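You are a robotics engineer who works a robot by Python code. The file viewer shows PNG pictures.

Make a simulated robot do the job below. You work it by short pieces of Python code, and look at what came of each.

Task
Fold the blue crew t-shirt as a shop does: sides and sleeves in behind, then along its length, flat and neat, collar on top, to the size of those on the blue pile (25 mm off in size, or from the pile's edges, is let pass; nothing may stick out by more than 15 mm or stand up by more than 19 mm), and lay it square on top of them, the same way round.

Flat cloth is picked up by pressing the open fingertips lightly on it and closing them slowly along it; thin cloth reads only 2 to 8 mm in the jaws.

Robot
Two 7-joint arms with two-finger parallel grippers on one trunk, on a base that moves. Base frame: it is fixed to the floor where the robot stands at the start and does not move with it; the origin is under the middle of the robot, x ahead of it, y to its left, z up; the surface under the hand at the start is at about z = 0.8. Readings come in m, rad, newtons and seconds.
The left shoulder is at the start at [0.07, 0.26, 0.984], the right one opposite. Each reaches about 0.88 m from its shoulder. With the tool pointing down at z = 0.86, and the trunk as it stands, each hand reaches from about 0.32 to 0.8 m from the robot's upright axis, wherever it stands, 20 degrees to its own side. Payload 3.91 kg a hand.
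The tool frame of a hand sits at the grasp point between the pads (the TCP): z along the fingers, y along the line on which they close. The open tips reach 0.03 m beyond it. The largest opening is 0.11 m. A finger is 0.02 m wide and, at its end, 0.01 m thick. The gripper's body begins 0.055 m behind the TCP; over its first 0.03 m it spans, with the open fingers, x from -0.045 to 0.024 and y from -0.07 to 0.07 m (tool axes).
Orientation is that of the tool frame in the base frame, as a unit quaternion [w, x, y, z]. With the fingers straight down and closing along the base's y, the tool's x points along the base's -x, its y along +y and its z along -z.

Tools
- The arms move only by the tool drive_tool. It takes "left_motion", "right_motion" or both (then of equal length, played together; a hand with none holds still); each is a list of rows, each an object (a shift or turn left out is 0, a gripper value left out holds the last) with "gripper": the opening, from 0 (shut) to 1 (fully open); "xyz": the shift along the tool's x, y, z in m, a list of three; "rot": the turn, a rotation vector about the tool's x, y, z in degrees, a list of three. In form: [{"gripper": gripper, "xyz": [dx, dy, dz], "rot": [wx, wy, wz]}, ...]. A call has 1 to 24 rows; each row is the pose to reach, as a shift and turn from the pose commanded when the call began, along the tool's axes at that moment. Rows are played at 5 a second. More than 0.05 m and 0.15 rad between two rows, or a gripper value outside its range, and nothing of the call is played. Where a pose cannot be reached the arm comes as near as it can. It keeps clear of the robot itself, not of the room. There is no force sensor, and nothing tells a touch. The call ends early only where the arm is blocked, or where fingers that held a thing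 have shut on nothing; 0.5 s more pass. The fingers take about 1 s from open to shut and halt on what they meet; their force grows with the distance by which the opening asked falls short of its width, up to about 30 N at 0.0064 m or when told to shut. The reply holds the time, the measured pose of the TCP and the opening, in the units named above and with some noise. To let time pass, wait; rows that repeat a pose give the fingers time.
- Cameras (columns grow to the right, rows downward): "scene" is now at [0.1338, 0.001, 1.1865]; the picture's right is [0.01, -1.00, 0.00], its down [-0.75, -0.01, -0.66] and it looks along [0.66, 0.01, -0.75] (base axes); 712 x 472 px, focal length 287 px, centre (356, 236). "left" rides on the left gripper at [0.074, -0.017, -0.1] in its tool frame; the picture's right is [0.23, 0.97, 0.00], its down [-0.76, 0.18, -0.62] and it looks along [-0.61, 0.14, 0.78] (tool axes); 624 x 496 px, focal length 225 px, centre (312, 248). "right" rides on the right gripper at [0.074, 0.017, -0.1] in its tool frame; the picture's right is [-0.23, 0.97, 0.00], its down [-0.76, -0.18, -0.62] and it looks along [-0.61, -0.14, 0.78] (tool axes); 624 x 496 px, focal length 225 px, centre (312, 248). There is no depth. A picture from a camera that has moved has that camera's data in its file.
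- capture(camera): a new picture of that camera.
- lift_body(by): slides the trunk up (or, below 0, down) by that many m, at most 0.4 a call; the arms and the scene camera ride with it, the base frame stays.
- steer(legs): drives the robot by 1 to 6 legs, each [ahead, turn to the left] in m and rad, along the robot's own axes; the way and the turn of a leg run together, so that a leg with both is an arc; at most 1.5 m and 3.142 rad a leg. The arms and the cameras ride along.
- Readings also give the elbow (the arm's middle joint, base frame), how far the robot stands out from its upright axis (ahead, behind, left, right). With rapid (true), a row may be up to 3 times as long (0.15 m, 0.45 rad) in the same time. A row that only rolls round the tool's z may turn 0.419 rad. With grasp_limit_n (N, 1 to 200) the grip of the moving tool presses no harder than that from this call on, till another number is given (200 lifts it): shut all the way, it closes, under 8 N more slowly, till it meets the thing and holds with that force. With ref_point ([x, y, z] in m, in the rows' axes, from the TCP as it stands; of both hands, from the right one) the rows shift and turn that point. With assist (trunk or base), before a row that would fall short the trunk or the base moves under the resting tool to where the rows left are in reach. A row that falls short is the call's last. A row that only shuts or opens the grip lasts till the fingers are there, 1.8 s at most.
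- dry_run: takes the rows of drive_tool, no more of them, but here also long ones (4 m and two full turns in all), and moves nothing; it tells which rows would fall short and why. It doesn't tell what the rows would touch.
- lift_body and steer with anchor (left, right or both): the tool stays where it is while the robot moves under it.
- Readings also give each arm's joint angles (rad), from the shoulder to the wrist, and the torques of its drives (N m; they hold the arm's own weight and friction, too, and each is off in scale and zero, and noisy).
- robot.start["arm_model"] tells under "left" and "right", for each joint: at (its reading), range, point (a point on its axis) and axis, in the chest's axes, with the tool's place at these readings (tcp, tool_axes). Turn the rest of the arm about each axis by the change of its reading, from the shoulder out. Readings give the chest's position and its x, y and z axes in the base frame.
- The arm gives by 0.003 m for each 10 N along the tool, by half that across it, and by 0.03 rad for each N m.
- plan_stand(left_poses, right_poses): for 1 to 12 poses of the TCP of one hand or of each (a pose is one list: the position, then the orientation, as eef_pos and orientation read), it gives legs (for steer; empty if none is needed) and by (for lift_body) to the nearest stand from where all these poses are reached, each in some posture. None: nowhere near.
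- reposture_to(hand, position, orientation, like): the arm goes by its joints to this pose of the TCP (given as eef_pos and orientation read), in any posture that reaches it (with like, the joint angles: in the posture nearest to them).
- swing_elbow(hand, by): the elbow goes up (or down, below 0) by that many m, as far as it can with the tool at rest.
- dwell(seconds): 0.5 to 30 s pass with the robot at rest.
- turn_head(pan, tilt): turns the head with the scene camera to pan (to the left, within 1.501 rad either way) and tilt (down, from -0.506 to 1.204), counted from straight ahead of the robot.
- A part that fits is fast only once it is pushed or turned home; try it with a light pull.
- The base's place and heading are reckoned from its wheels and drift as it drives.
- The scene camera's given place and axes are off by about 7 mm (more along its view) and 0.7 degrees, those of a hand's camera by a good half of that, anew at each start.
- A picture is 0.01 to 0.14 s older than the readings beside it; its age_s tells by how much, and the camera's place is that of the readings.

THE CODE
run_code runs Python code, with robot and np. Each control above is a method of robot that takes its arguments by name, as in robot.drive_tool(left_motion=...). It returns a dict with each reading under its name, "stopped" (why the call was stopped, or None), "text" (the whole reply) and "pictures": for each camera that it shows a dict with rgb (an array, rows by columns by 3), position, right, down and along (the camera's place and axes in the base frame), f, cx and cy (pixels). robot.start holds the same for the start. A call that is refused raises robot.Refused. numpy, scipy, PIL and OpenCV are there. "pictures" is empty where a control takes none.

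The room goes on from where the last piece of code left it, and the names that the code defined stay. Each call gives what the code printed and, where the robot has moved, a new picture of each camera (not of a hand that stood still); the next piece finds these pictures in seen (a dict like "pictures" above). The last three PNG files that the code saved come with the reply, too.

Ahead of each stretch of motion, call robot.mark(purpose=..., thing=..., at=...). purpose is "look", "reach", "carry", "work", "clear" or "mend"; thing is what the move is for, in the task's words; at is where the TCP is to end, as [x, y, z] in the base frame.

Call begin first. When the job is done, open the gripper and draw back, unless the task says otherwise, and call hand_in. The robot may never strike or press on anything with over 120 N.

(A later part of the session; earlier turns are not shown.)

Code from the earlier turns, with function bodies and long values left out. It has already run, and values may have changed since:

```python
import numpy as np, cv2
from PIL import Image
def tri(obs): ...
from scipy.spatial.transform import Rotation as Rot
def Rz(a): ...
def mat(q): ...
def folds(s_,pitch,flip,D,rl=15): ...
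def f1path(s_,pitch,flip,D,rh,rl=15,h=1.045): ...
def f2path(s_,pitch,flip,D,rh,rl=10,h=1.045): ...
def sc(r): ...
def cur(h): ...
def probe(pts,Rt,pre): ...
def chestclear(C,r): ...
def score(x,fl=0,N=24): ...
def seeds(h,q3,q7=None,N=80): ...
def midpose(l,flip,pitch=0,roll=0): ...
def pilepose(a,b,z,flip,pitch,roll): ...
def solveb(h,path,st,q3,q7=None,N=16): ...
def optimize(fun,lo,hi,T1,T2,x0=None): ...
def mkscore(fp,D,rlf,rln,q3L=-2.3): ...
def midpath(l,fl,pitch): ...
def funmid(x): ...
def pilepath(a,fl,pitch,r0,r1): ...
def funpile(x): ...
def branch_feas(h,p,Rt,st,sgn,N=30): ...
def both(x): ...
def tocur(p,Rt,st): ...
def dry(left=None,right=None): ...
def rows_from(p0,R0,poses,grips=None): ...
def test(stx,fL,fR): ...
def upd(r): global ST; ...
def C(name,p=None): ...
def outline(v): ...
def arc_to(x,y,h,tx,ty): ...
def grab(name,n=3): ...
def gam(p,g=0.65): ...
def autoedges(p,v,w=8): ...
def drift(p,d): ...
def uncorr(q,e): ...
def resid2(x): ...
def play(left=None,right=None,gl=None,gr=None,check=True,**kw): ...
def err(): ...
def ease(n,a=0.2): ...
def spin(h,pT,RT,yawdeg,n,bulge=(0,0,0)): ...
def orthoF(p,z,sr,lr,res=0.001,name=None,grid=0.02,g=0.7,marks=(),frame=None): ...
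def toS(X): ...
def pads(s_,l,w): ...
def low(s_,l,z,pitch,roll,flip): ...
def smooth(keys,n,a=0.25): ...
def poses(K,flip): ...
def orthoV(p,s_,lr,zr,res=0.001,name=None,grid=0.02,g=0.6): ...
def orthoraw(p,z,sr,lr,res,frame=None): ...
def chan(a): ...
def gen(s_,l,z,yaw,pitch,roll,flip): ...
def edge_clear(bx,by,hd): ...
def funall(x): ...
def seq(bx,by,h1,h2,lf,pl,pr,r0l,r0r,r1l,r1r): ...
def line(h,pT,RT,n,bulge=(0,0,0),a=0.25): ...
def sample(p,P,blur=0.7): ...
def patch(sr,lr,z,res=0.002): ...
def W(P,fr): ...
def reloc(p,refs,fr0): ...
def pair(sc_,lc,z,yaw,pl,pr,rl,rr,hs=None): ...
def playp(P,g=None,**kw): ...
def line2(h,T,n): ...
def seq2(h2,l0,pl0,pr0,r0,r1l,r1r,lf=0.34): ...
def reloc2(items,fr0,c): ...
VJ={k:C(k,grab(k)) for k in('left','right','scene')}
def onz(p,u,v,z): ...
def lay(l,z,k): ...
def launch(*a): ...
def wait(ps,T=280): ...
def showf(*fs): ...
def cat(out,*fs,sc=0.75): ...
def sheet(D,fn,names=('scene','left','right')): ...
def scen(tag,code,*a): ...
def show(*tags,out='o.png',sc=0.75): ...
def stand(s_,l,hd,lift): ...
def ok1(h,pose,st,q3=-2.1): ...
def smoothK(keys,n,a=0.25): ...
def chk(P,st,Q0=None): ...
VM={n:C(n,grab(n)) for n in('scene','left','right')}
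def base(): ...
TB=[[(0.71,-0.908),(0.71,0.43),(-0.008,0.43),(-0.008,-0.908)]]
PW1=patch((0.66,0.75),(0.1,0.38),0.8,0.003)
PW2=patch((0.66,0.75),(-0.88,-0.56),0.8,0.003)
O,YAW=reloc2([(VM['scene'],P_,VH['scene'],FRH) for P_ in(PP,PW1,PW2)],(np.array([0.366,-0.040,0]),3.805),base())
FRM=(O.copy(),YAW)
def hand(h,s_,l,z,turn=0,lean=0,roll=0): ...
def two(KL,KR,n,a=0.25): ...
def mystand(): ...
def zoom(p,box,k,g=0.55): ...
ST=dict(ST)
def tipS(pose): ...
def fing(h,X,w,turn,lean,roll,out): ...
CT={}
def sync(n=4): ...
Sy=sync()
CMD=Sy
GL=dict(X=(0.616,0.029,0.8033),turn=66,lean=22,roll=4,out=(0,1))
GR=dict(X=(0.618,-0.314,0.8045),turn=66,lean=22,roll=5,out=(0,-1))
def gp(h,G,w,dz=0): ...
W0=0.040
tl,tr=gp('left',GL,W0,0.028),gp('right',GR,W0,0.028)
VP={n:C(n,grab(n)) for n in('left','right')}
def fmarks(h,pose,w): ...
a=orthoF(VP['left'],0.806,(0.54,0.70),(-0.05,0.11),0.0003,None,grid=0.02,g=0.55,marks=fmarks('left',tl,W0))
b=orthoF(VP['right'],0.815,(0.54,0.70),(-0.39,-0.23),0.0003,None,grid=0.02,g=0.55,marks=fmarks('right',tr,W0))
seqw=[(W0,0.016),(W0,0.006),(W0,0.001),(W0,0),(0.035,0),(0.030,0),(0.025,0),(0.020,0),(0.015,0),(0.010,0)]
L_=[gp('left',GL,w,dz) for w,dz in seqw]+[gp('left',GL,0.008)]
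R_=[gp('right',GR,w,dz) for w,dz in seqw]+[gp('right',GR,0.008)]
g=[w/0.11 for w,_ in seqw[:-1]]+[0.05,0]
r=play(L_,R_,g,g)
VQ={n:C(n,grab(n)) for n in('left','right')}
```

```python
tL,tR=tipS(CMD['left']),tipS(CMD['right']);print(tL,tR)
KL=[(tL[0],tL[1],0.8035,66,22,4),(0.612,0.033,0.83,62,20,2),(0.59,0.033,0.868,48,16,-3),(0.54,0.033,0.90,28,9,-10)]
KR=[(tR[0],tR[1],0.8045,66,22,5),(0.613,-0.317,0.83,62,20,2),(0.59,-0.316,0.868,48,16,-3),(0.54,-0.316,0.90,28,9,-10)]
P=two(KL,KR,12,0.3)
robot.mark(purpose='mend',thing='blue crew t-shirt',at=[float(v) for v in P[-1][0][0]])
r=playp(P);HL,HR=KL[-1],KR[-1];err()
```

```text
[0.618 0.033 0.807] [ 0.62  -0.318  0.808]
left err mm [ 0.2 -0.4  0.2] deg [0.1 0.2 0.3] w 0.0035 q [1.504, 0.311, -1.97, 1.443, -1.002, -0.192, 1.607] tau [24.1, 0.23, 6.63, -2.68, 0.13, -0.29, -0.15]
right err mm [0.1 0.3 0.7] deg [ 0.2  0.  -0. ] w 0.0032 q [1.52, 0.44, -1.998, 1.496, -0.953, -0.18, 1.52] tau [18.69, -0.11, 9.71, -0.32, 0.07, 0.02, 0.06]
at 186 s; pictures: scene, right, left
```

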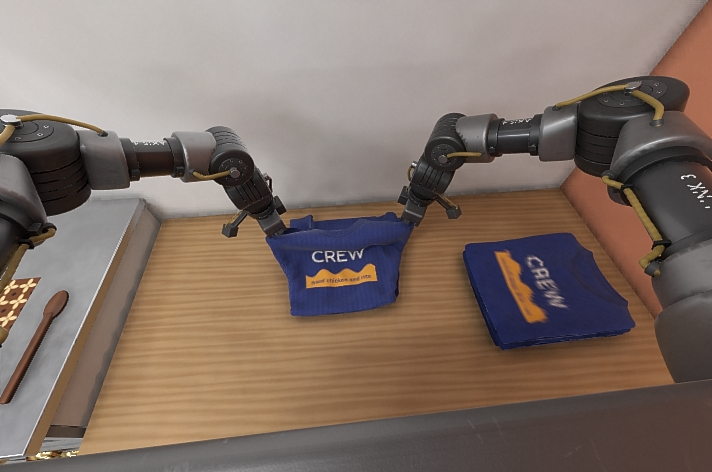

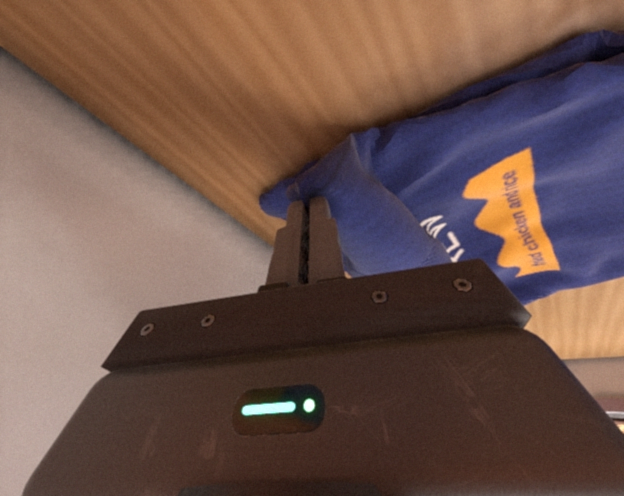

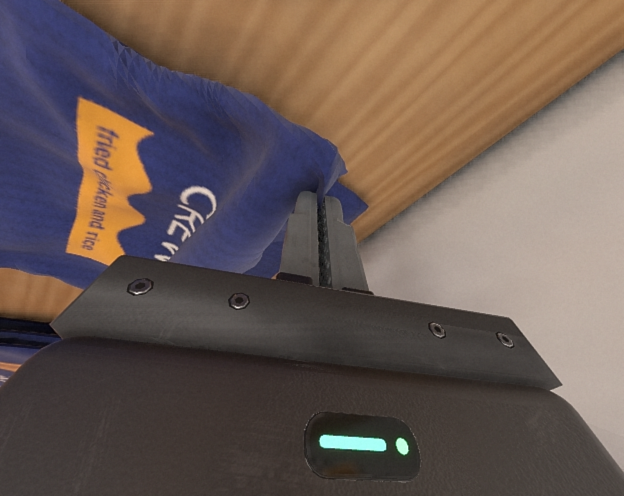

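```python
KL=[HL,(0.48,0.032,0.925,12,4,-14),(0.40,0.031,0.938,-3,0,-17),(0.34,0.031,0.938,-12,0,-18)]
KR=[HR,(0.48,-0.315,0.925,12,4,-14),(0.40,-0.314,0.938,-3,0,-17),(0.34,-0.314,0.938,-12,0,-18)]
P=two(KL,KR,11,0.3)
robot.mark(purpose='mend',thing='blue crew t-shirt',at=[float(v) for v in hand('left',0.05,0.031,0.82,-50,0,-8)[0]])
r=playp(P);HL,HR=KL[-1],KR[-1];err()
VR={n:C(n,grab(n,2)) for n in('scene','left','right')}
```

```text
left err mm [-0.  -1.1  0.1] deg [0.2 0.1 0.1] w 0.0035 q [1.606, 0.271, -2.114, 2.318, -1.215, -0.632, 1.794] tau [18.1, -0.66, 5.48, 0.11, -0.54, -0.27, -0.08]
right err mm [-1.1  0.2  0.3] deg [ 0.3 -0.1  0.1] w 0.0029 q [1.604, 0.485, -2.136, 2.374, -1.15, -0.681, 1.588] tau [13.76, -0.1, 7.24, 1.67, -0.17, -0.09, -0.08]
at 189 s; pictures: scene, right, left
```

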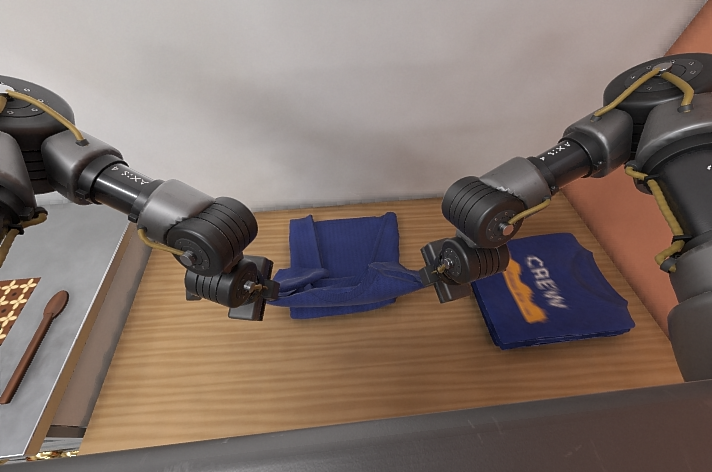

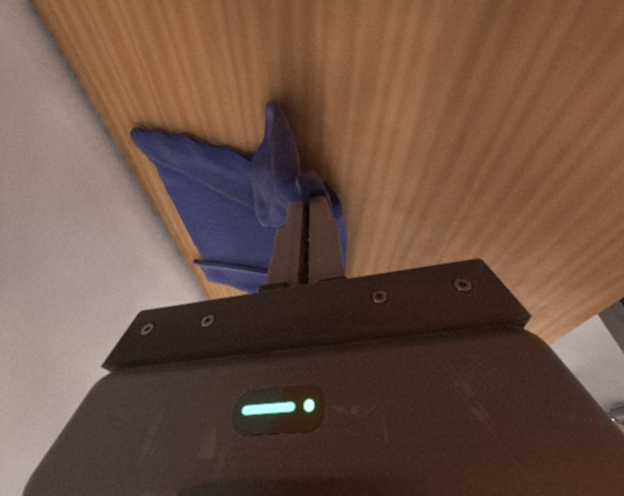

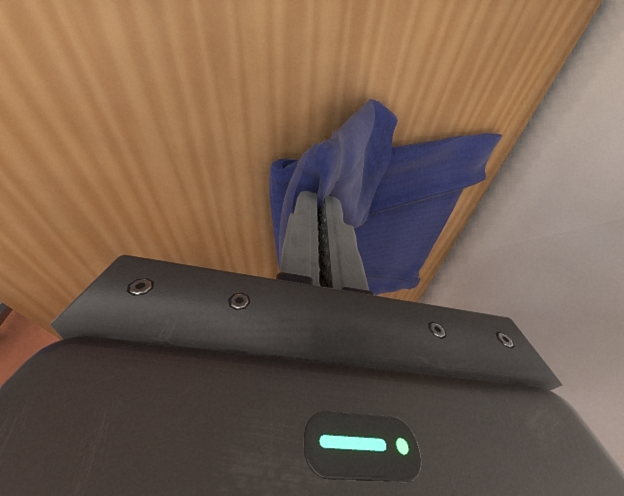

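```python
a=orthoF(VR['scene'],0.805,(0.30,0.72),(-0.36,0.10),0.0007,None,grid=0.02,g=0.5)
b=orthoF(VR['left'],0.805,(0.30,0.72),(-0.36,0.10),0.0007,None,grid=0.02,g=0.5);c=orthoF(VR['right'],0.805,(0.30,0.72),(-0.36,0.10),0.0007,None,grid=0.02,g=0.5)
Image.fromarray(np.vstack([np.hstack([b,c]),np.hstack([a,cv2.resize(zoom(VR['scene'],(265,195,425,340),4,0.5),a.shape[1::-1])])])).save('o.png')
```

```text
at 189 s; pictures: o.png
```

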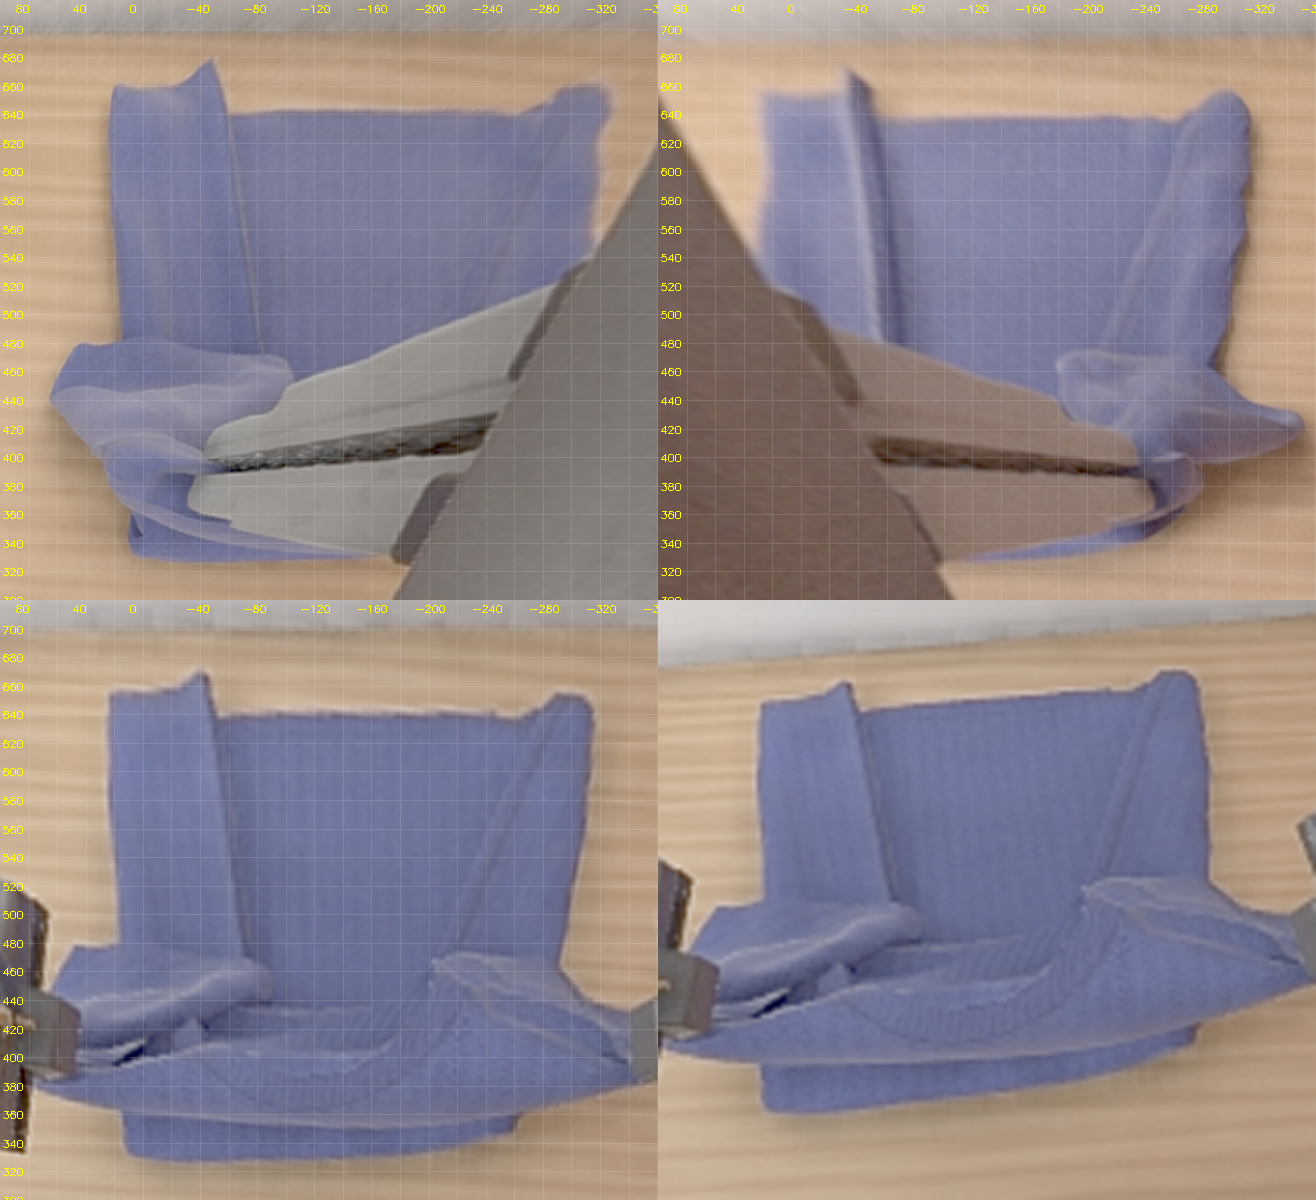

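```python
FRL=(np.array([0.366,-0.040,0]),3.805)
circ=lambda c:[(c[0]+0.28*np.cos(a),c[1]+0.28*np.sin(a)) for a in np.linspace(0,2*np.pi,40)]
a=orthoF(VJ['scene'],0.785,(-0.7,0.15),(-0.95,0.0),0.0015,None,grid=0.05,frame=FRL,marks=[circ((-0.29,-0.109))])
Image.fromarray(np.hstack([cv2.resize(a,None,fx=1,fy=1),cv2.resize(gam(robot.start['pictures']['scene'],0.7)['rgb'],(int(712*a.shape[0]/472),a.shape[0]))])).save('o.png')
```

```text
at 189 s; pictures: o.png
```

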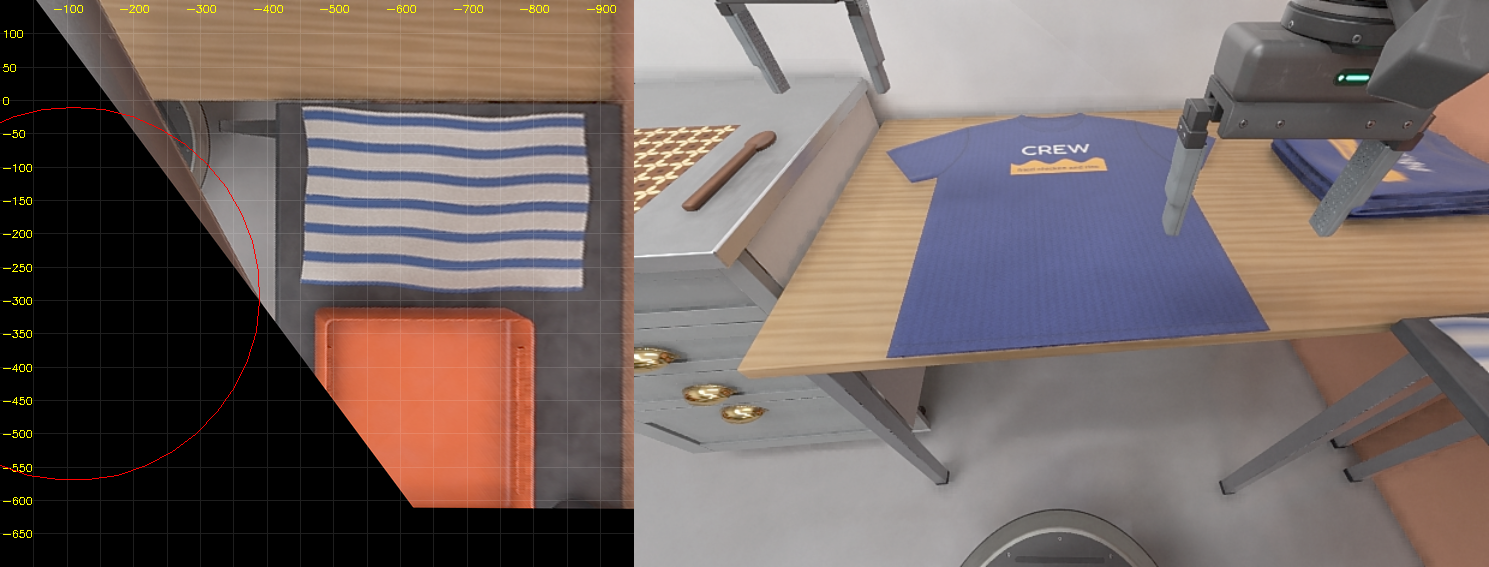

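```python
r=upd(robot.steer(legs=[[-0.22,0]]));print(r['stopped'],ST['robot x, y, heading'],toS(base()));CMD=sync()
print(tipS(CMD['left']),tipS(CMD['right']));err()
VS={n:C(n,grab(n,2)) for n in('scene','left','right')}
O,YAW=reloc2([(VS['scene'],P_,VM['scene'],FRM) for P_ in(patch((0.2,0.49),(-0.82,-0.6),0.853,0.003),PW1,PW2)],(O,YAW),base());print(O,YAW,toS(base()),tipS(CMD['left']),tipS(CMD['right']))
orthoF(VS['scene'],0.8,(-0.06,0.76),(-0.95,0.48),0.0012,'o.png',grid=0.05,marks=TB);
```

```text
None [0.0862, -0.1711, 0.08] [-0.29  -0.114  0.   ]
[0.116 0.031 0.939] [ 0.117 -0.312  0.938]
left err mm [ 3.6  0.5 -1.5] deg [ 0.1  0.3 -0. ] w 0.0035 q [1.606, 0.272, -2.114, 2.318, -1.213, -0.63, 1.792] tau [19.63, 0.0, 5.06, 0.61, -0.27, -0.05, -0.17]
right err mm [ 2.6  0.  -0.9] deg [ 0.1  0.  -0. ] w 0.0029 q [1.604, 0.487, -2.135, 2.37, -1.148, -0.679, 1.585] tau [14.56, 0.68, 7.45, 2.27, -0.16, -0.05, -0.08]
[0.477 0.977 0.941]
[ 2.553 -1.559 -1.181]
[ 0.37  -0.037  0.   ] 4.401385780052549 [-0.293 -0.112  0.   ] [0.114 0.033 0.939] [ 0.115 -0.31   0.938]
at 192 s; pictures: scene, right, left, o.png
```

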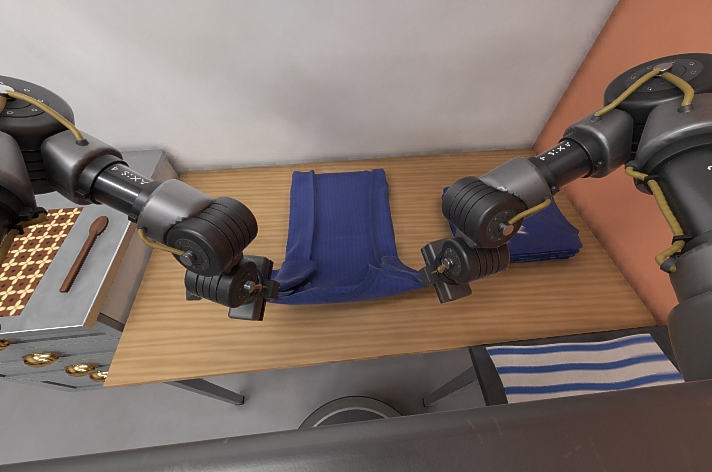

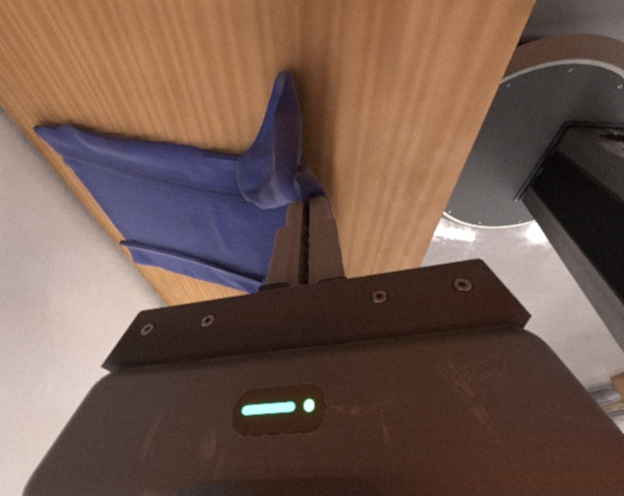

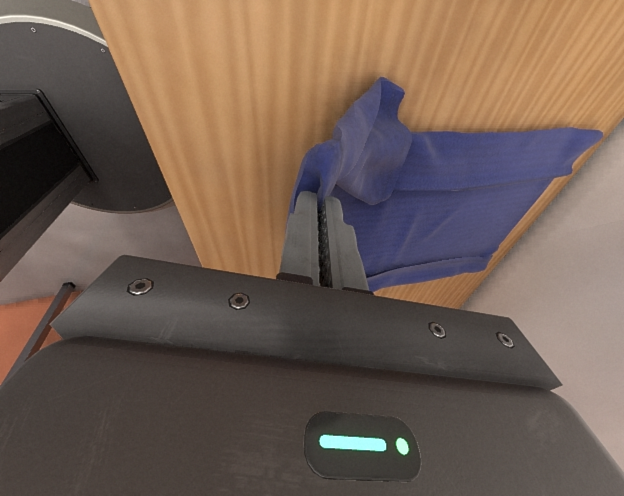

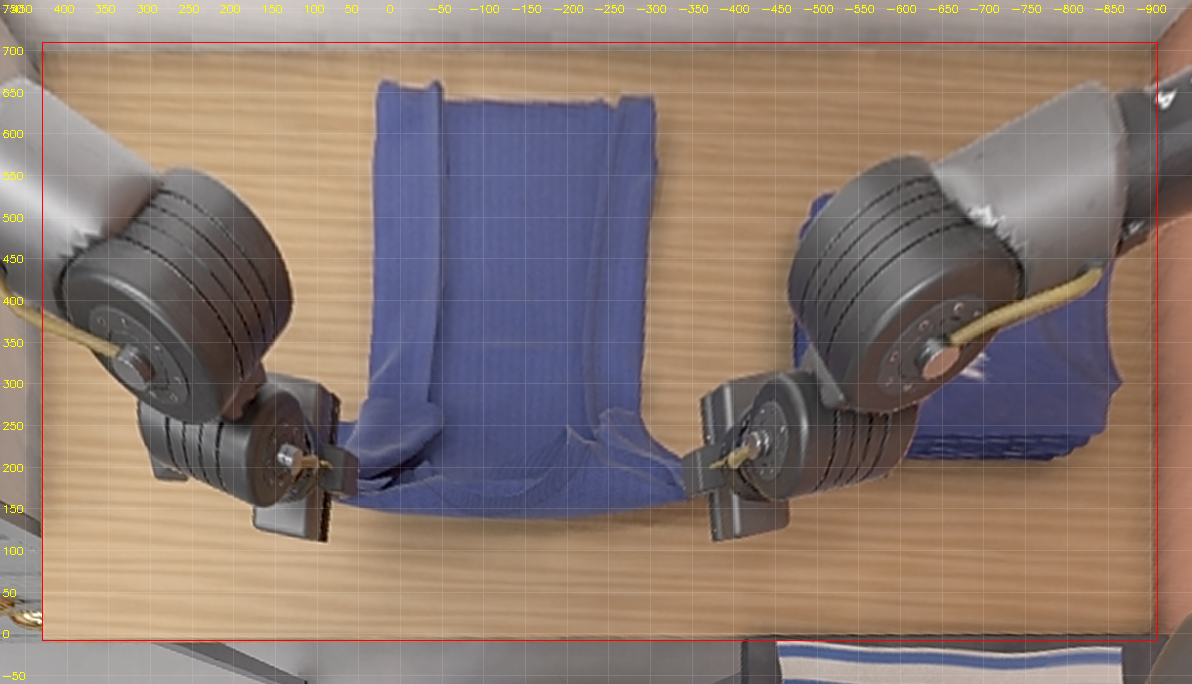

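```python
CMD={h:cur(h) for h in CMD};tL,tR=tipS(CMD['left']),tipS(CMD['right']);print(tL,tR)
KL=[(*tL,-12,0,-18),(0.095,0.033,0.92,-35,0,-12),(0.075,0.034,0.89,-60,0,-6),(0.06,0.035,0.855,-75,0,-2),(0.053,0.035,0.82,-80,0,0)]
KR=[(*tR,-12,0,-18),(0.093,-0.311,0.92,-35,0,-12),(0.072,-0.312,0.89,-60,0,-6),(0.057,-0.313,0.855,-75,0,-2),(0.05,-0.313,0.82,-80,0,0)]
P=two(KL,KR,16,0.15);chk(P,mystand())
robot.mark(purpose='mend',thing='blue crew t-shirt',at=[float(v) for v in P[-1][0][0]])
r=playp(P);HL,HR=KL[-1],KR[-1];err()
VT={n:C(n,grab(n,2)) for n in('scene','left','right')}
orthoF(VT['scene'],0.805,(-0.06,0.72),(-0.45,0.2),0.0007,'o.png',grid=0.05,g=0.55);
```

```text
[0.117 0.033 0.937] [ 0.118 -0.31   0.937]
left {'sc': np.float64(0.45), 'marg': np.float64(0.21), 'jump': np.float64(0.19), 'cl': np.float64(0.099), 'zl': np.float64(0.99)} [ 1.33  0.29 -2.14  2.02 -1.07 -0.47  0.28]
right {'sc': np.float64(0.41), 'marg': np.float64(0.17), 'jump': np.float64(0.19), 'cl': np.float64(0.117), 'zl': np.float64(0.99)} [ 1.31  0.47 -2.13  2.08 -1.06 -0.52  0.15]
left err mm [-2.1  0.3  0.8] deg [-0.2 -0.1  0.2] w 0.0032 q [1.34, 0.279, -2.159, 2.037, -1.061, -0.483, 0.304] tau [18.39, 0.58, 5.35, 1.83, -0.2, -0.01, -0.11]
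right err mm [-2.1 -0.5  0.8] deg [-0.  -0.3 -0. ] w 0.0029 q [1.332, 0.456, -2.168, 2.1, -1.04, -0.532, 0.171] tau [14.0, 1.49, 6.24, 3.32, -0.22, 0.05, 0.02]
at 196 s; pictures: scene, right, left, o.png
```

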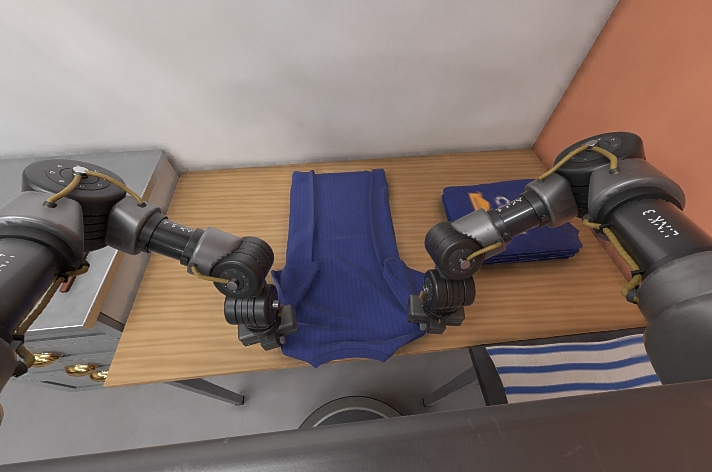

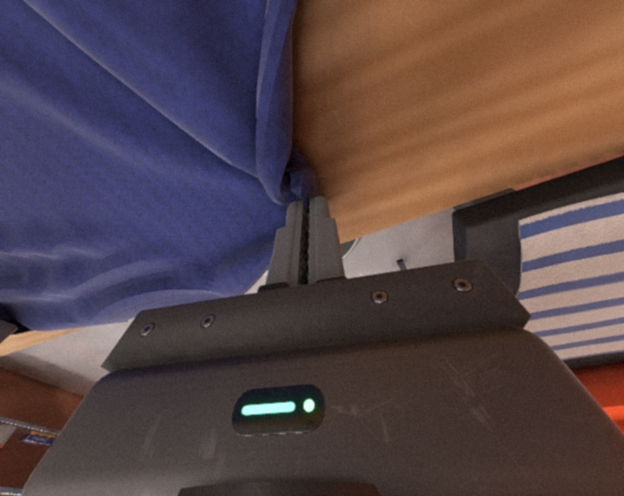

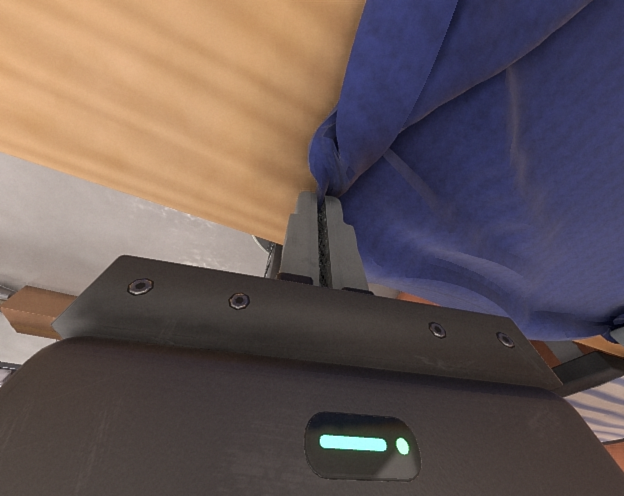

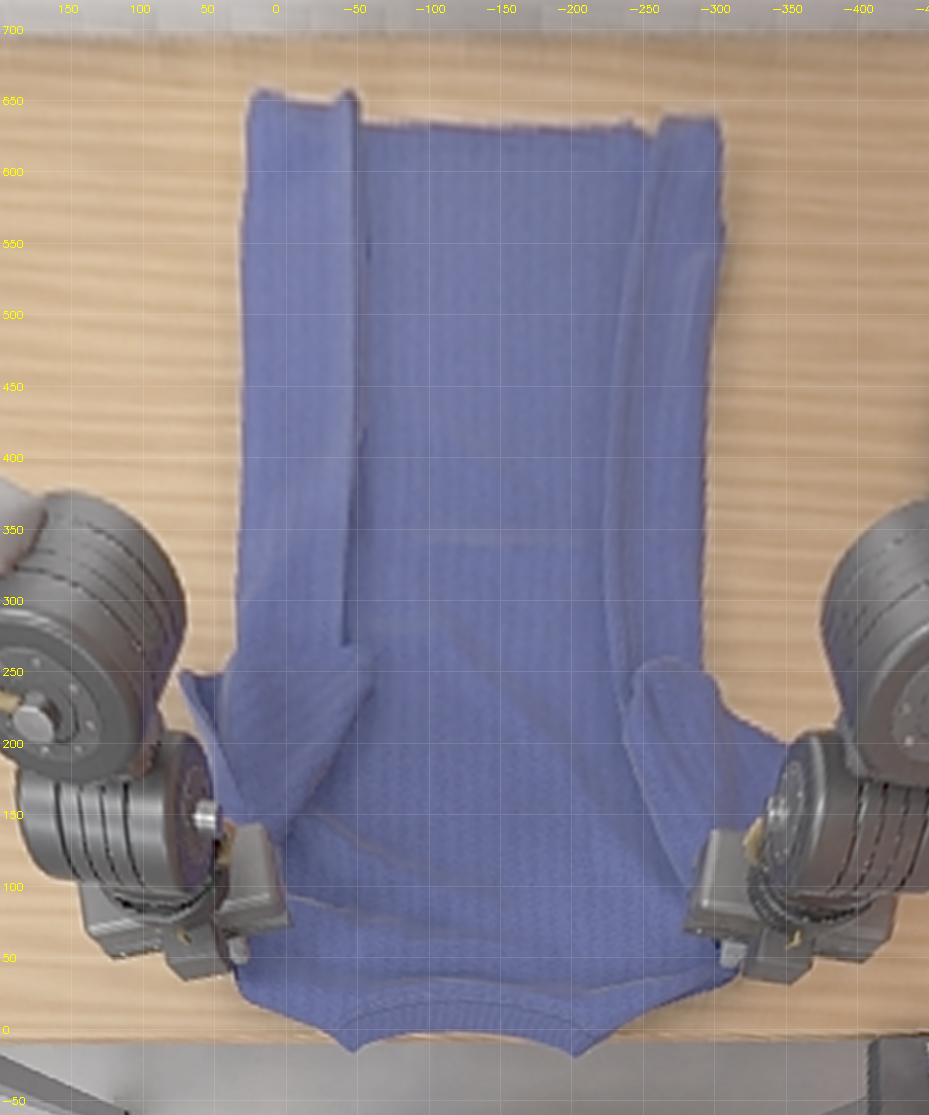

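```python
CMD={h:cur(h) for h in CMD};tL,tR=tipS(CMD['left']),tipS(CMD['right'])
KL=[(*tL,-80,0,0),(0.051,0.04,0.85,-78,0,0),(0.08,0.08,0.90,-55,0,0),(0.16,0.14,0.92,-25,0,0)]
KR=[(*tR,-80,0,0),(0.048,-0.318,0.85,-78,0,0),(0.075,-0.36,0.90,-55,0,0),(0.14,-0.42,0.92,-25,0,0)]
P=[(hand('left',*KL[0]),hand('right',*KR[0]))]*2+two(KL,KR,12,0.3);chk(P,mystand())
robot.mark(purpose='mend',thing='sleeves of the blue crew t-shirt',at=[float(v) for v in P[-1][1][0]])
r=playp(P,[0.15,0.3]+[0.4]*12);HL,HR=KL[-1],KR[-1];err()
VU={n:C(n,grab(n,3)) for n in('scene','left','right')}
orthoF(VU['scene'],0.805,(-0.04,0.42),(-0.47,0.2),0.00055,'o.png',grid=0.02,g=0.55);
```

```text
left {'sc': np.float64(0.57), 'marg': np.float64(0.33), 'jump': np.float64(0.11), 'cl': np.float64(0.099), 'zl': np.float64(0.99)} [ 1.64  0.59 -2.12  1.96 -1.07 -0.14  0.89]
right {'sc': np.float64(0.55), 'marg': np.float64(0.28), 'jump': np.float64(0.11), 'cl': np.float64(0.117), 'zl': np.float64(0.99)} [ 1.63  0.76 -2.12  2.03 -1.09 -0.18  0.78]
left err mm [ 0.1 -0.6  0.5] deg [-0.1 -0.3 -0.1] w 0.0444 q [1.607, 0.6, -2.07, 1.977, -1.112, -0.159, 0.894] tau [19.0, -1.13, 6.52, -0.9, -0.13, -0.13, -0.05]
right err mm [ 0.4  0.2 -0.1] deg [0.  0.5 0.1] w 0.0441 q [1.613, 0.775, -2.089, 2.032, -1.115, -0.175, 0.768] tau [14.55, -0.22, 9.14, 1.27, -0.12, 0.04, 0.08]
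at 200 s; pictures: scene, right, left, o.png
```

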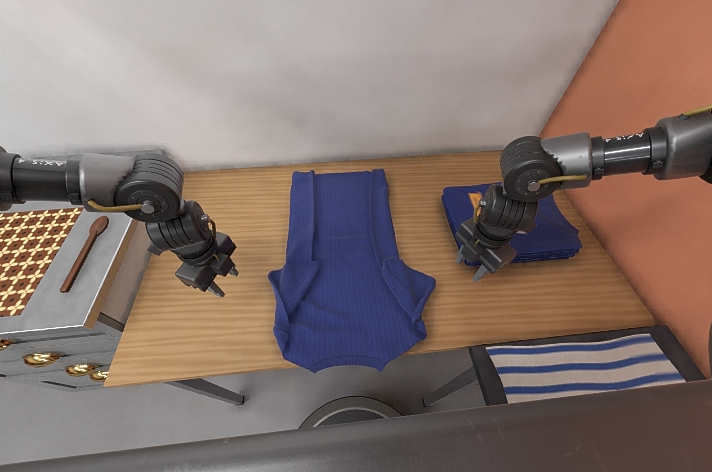

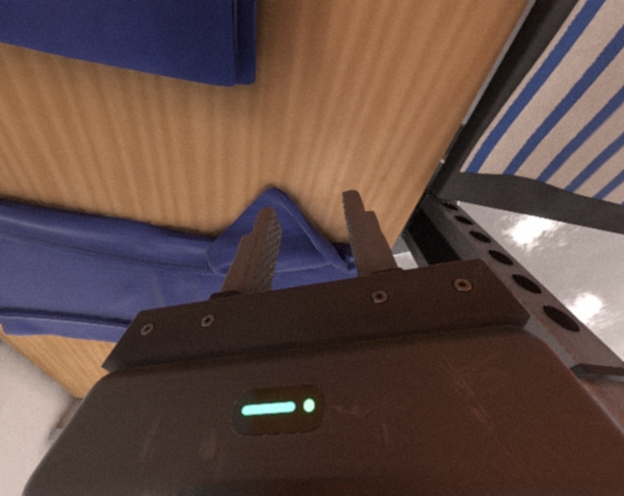

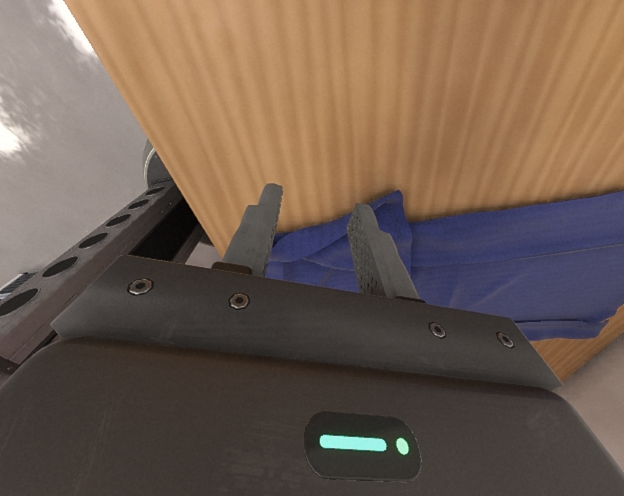

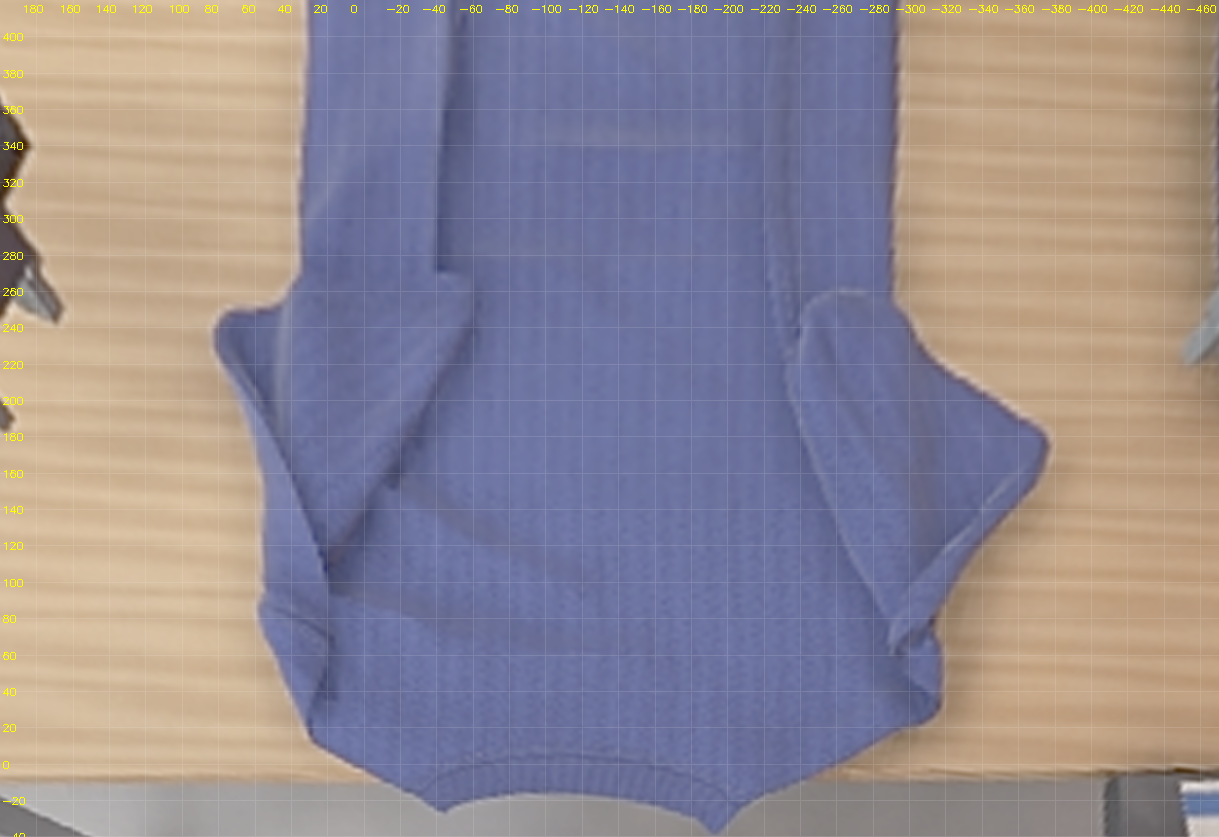

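```python
for nm,obs in(('Rtip',[(VU['right'],272,187),(VU['scene'],436.5,281)]),('Ltip',[(VU['left'],400,190),(VU['scene'],268,273)])):
    X,e=tri(obs);print(nm,toS(X),e)
a=orthoF(VU['left'],0.806,(0.0,0.32),(-0.1,0.12),0.0004,None,grid=0.02,g=0.5);b=orthoF(VU['right'],0.806,(0.0,0.32),(-0.42,-0.2),0.0004,None,grid=0.02,g=0.5)
Image.fromarray(np.hstack([a,b])).save('o.png')
Image.fromarray(np.hstack([zoom(VU['scene'],(258,245,348,380),7,0.5),zoom(VU['scene'],(360,245,450,380),7,0.5)])).save('o2.png')
```

```text
Rtip [ 0.175 -0.379  0.804] [array([ 1.1, -0.4]), array([-0.3, -0.4])]
Ltip [0.244 0.082 0.807] [array([-1.6, -0.4]), array([ 0.2, -0.6])]
at 200 s; pictures: o.png, o2.png
```

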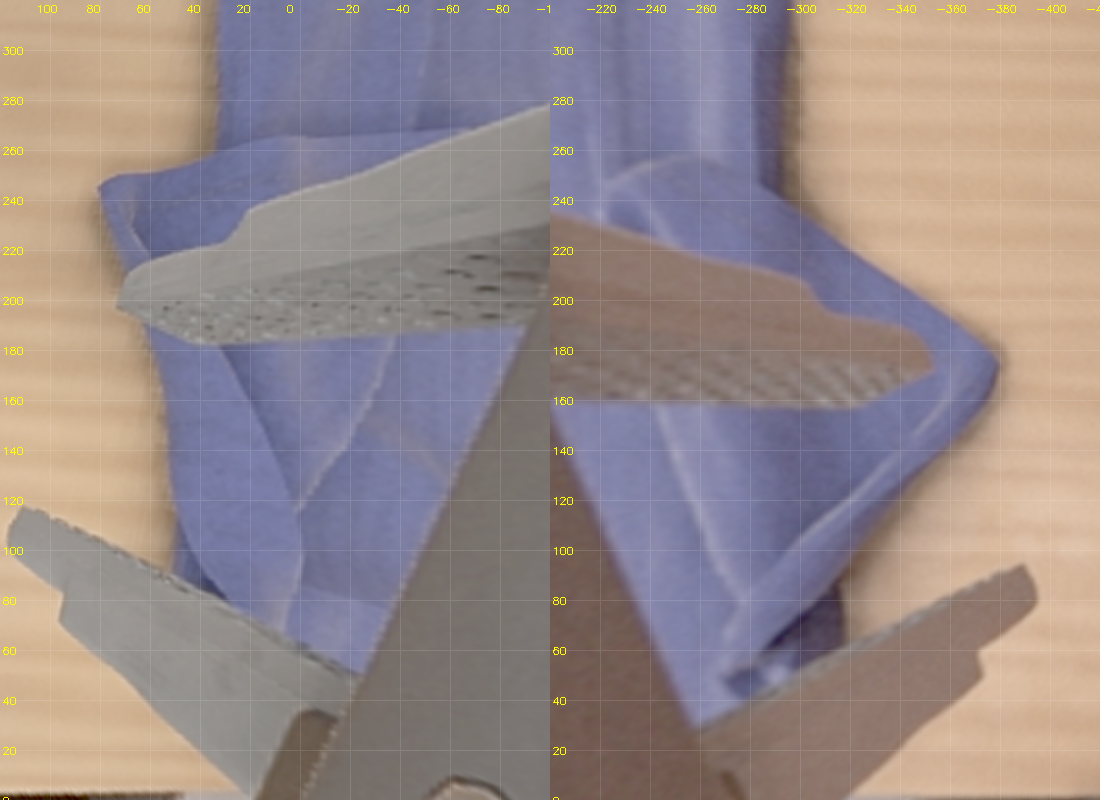

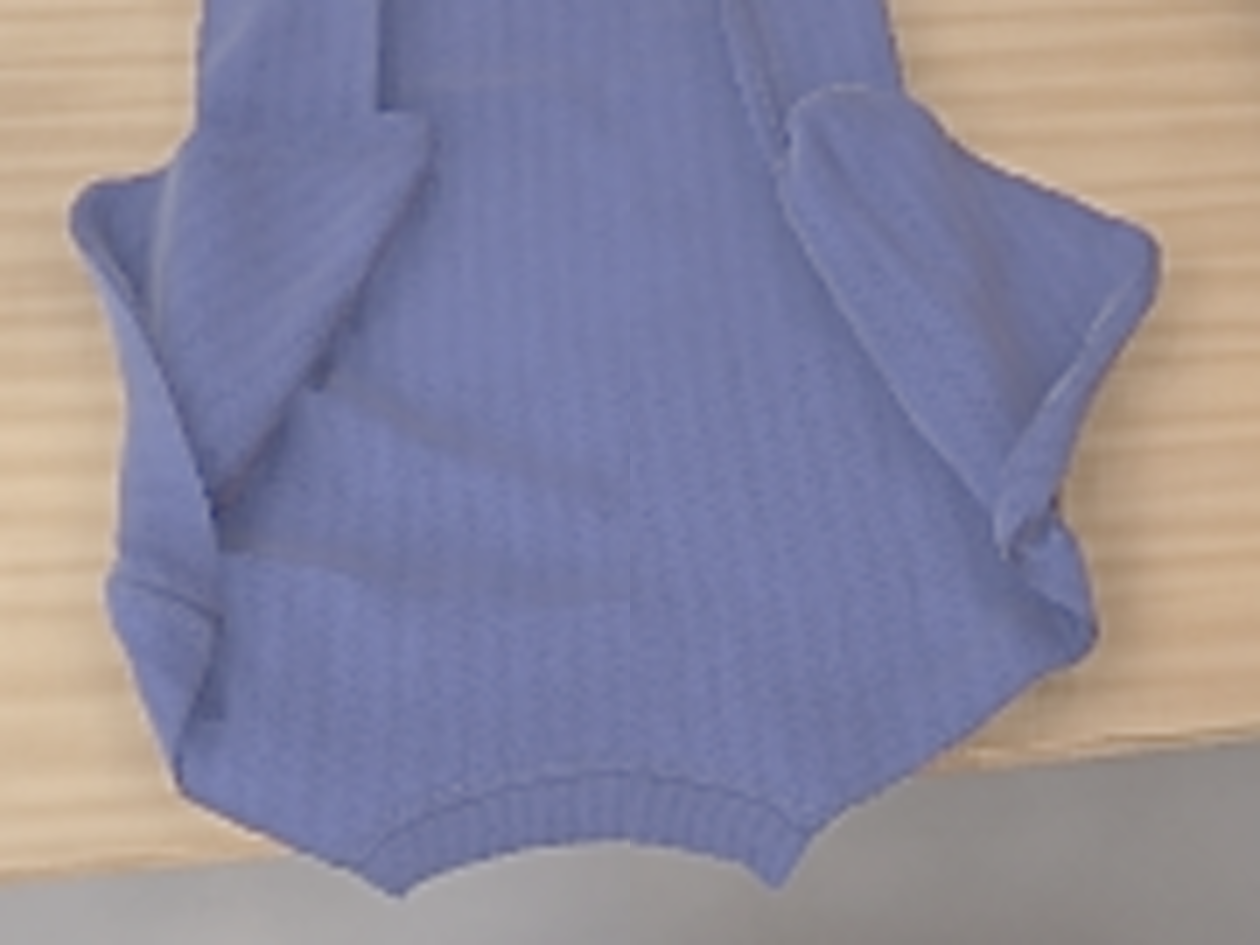

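```python
CMD={h:cur(h) for h in CMD}
def one(h,K,n,a=0.25):return [hand(h,*k) for k in smooth(K,n,a)]
def playh(h,P,g=None,**kw):return play(P,None,g,None,**kw) if h=='left' else play(None,P,None,g,**kw)
def pinch_rows(h,G,W0,step=0.005,dzs=(0.007,0.0015,0)):
    ws=list(np.arange(W0-step,0.0099,-step));P=[gp(h,G,W0,d) for d in dzs]+[gp(h,G,w) for w in ws]+[gp(h,G,0.007)]
    return P,[W0/0.11]*len(dzs)+[w/0.11 for w in ws[:-1]]+[0.05,0]
GR=dict(X=(0.174,-0.351,0.8011),turn=-92,lean=0,roll=-1,out=(0,-1));W0=0.044
t_=gp('right',GR,W0,0.02);print([toS(t_[0]+0.03*t_[1][:,2]+k*W0/2*t_[1][:,1]) for k in(-1,1)])
A_=line('right',*t_,10,(0,0,0.012));P,g=pinch_rows('right',GR,W0)
robot.mark(purpose='mend',thing='right sleeve of the blue crew t-shirt',at=[float(v) for v in P[-1][0]])
r=playh('right',A_+P,[W0/0.11]*len(A_)+g);err()
```

```text
[array([ 0.174, -0.351,  0.821]), array([ 0.176, -0.395,  0.82 ])]
left err mm [-0.4 -0.2  0.2] deg [ 0.  -0.  -0.1] w 0.0444 q [1.607, 0.599, -2.07, 1.979, -1.114, -0.161, 0.894] tau [20.01, -0.05, 6.29, -1.39, -0.07, 0.03, -0.1]
right err mm [ 0.7 -0.4  1.5] deg [ 0.2 -0.4  0.1] w 0.0029 q [1.381, 0.517, -2.154, 1.672, -0.888, -0.227, -0.483] tau [14.43, 0.33, 7.93, 1.11, 0.13, 0.15, 0.04]
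at 204 s; pictures: scene, right
```

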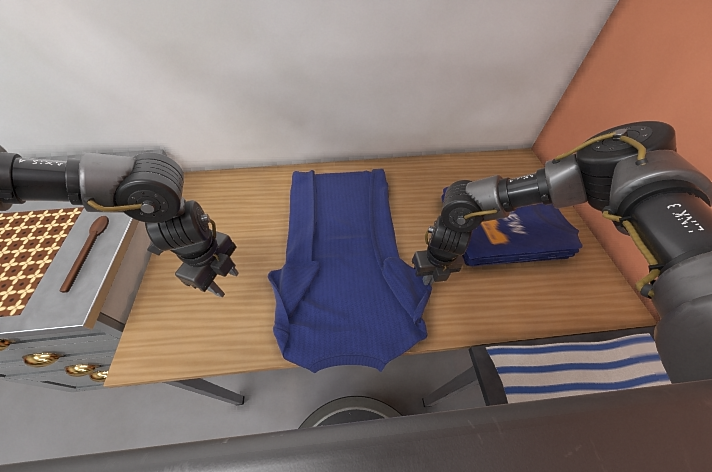

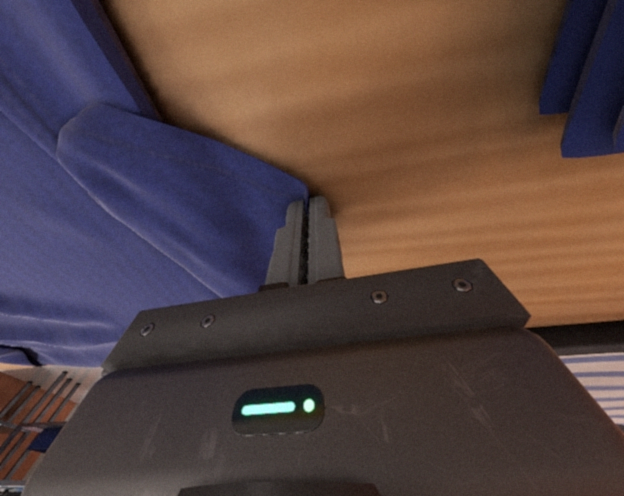

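```python
t=tipS(CMD['right']);print(t)
K=[(*t,-92,0,-1),(0.172,-0.345,0.86,-92,0,-1),(0.16,-0.28,0.935,-91,0,2),(0.148,-0.18,0.935,-90,0,6),(0.14,-0.11,0.89,-90,0,10),(0.137,-0.082,0.86,-90,0,12)]
P=one('right',K,17,0.25)
robot.mark(purpose='mend',thing='right sleeve of the blue crew t-shirt',at=[float(v) for v in P[-1][0]])
r=playh('right',P);HR=K[-1];err()
def look(name='o.png',sr=(-0.05,0.70),lr=(-0.40,0.14),res=0.0007,z=0.805,marks=()):
    p=C('scene',grab('scene',3));orthoF(p,z,sr,lr,res,name,grid=0.02,g=0.5,marks=marks);return p
AX=lambda s_:-0.121-0.010*min(1,s_/0.3)
GUIDE=[[(s_,AX(s_)+0.136) for s_ in(0.0,0.3,0.68)]+[(s_,AX(s_)-0.136) for s_ in(0.68,0.3,0.0)]]
pv=look(marks=GUIDE)
```

```text
[ 0.174 -0.354  0.801]
left err mm [ 0.  -0.3  0.1] deg [ 0.  -0.  -0.1] w 0.0444 q [1.607, 0.6, -2.07, 1.979, -1.114, -0.161, 0.894] tau [19.19, -0.02, 6.44, -0.66, -0.11, -0.01, -0.22]
right err mm [ 0.3  0.4 -0.2] deg [ 0.2 -0.2  0. ] w 0.0029 q [1.457, -0.33, -2.136, 1.328, -1.237, 0.038, 0.12] tau [15.09, -1.46, 8.05, 0.09, -0.4, 0.04, 0.11]
at 208 s; pictures: scene, right, o.png
```

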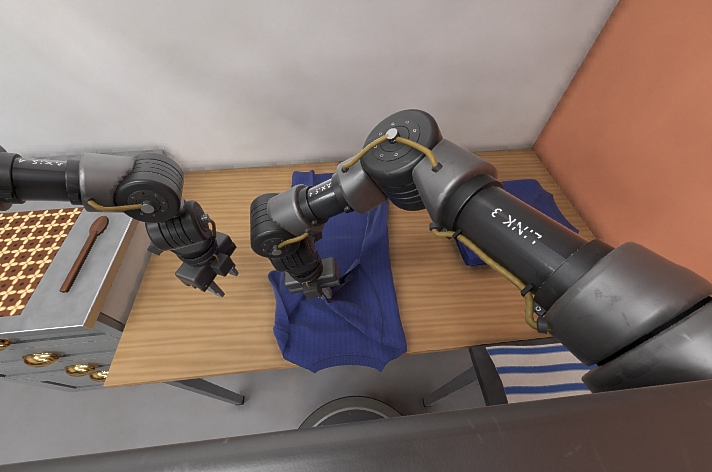

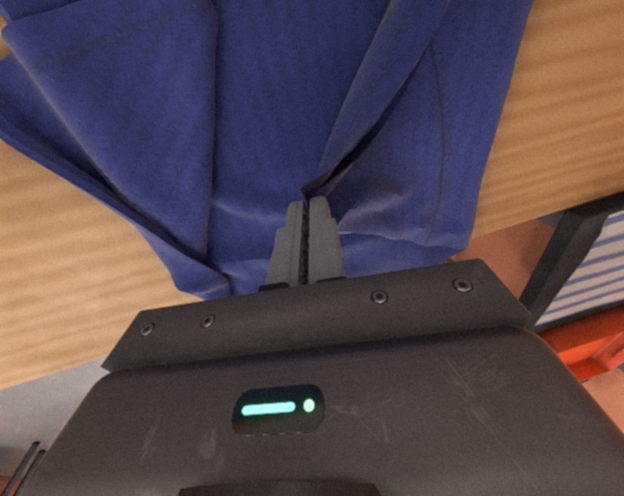

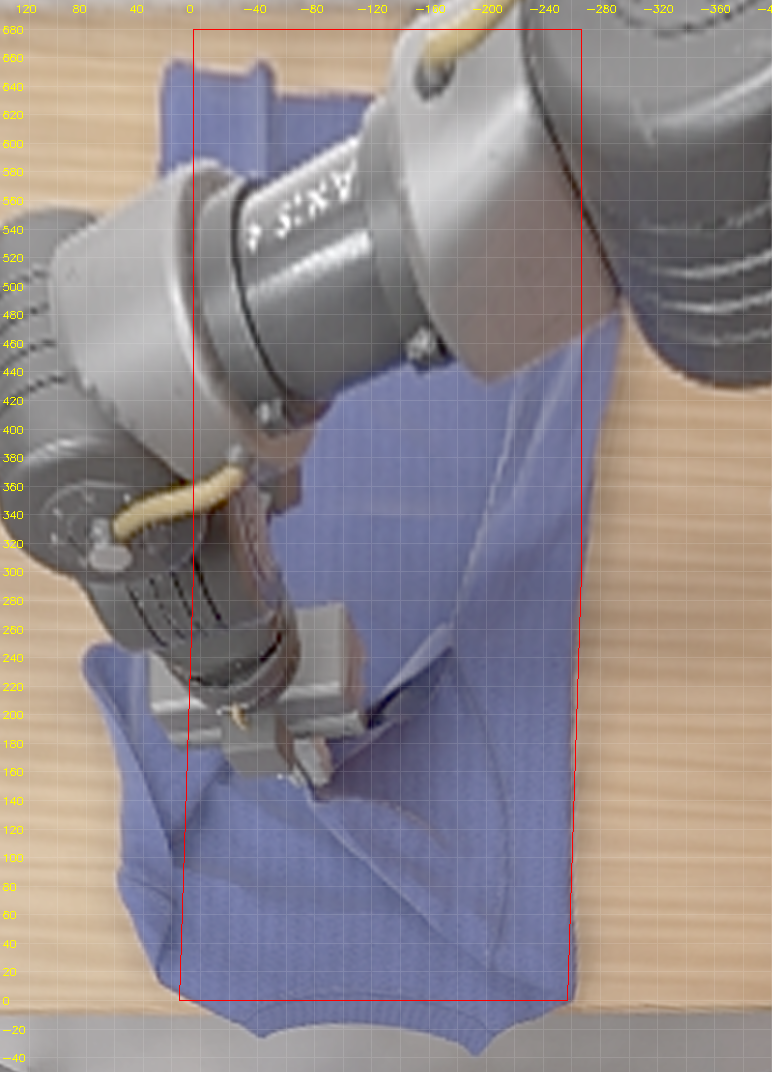

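```python
K=[HR,(0.137,-0.071,0.838,-90,0,9),(0.137,-0.064,0.814,-90,0,7)]
P=one('right',K,5,0.3)
K=[K[-1],(0.137,-0.062,0.83,-90,0,7),(0.135,-0.09,0.90,-80,0,4),(0.12,-0.25,0.95,-45,0,0),(0.10,-0.40,0.95,-15,0,0)]
P2=[P[-1]]*2+one('right',K,14,0.3)
robot.mark(purpose='mend',thing='right sleeve of the blue crew t-shirt',at=[float(v) for v in P[-1][0]])
r=playh('right',P+P2[:6],[0]*5+[0.15,0.3]+[0.4]*4)
GL=dict(X=(0.232,0.056,0.8011),turn=-110,lean=0,roll=-1,out=(0,1));W0=0.044
GL['turn']=60;GL['roll']=1
t_=gp('left',GL,W0,0.05);print([toS(t_[0]+0.03*t_[1][:,2]+k*W0/2*t_[1][:,1]) for k in(-1,1)])
A_=line('left',*t_,12,(0,0,0.008),a=0.15)
robot.mark(purpose='mend',thing='left sleeve of the blue crew t-shirt',at=[float(v) for v in gp('left',GL,W0)[0]])
r=play(A_,P2[6:]+[P2[-1]]*2,[W0/0.11]*12,None);HR=K[-1];err()
pv=look(marks=GUIDE);pl=C('left',grab('left',3))
orthoF(pl,0.806,(0.14,0.32),(-0.04,0.14),0.0003,'o2.png',grid=0.02,g=0.5,marks=fmarks('left',t_,W0));
```

```text
[array([0.232, 0.056, 0.851]), array([0.254, 0.094, 0.85 ])]
left err mm [ 0.2 -0.6 -0.1] deg [ 0.4  0.5 -0.1] w 0.0444 q [1.37, 0.363, -1.888, 1.415, -1.161, -0.108, 2.1] tau [23.15, 0.39, 6.98, -0.97, -0.01, 0.05, -0.06]
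right err mm [ 0.1 -0.2 -0.5] deg [ 0.1 -0.4  0.1] w 0.0438 q [1.641, 0.778, -2.035, 2.248, -1.206, -0.223, 1.155] tau [13.23, -1.46, 8.28, 1.15, -0.07, 0.09, 0.07]
at 214 s; pictures: scene, right, left, o.png, o2.png
```

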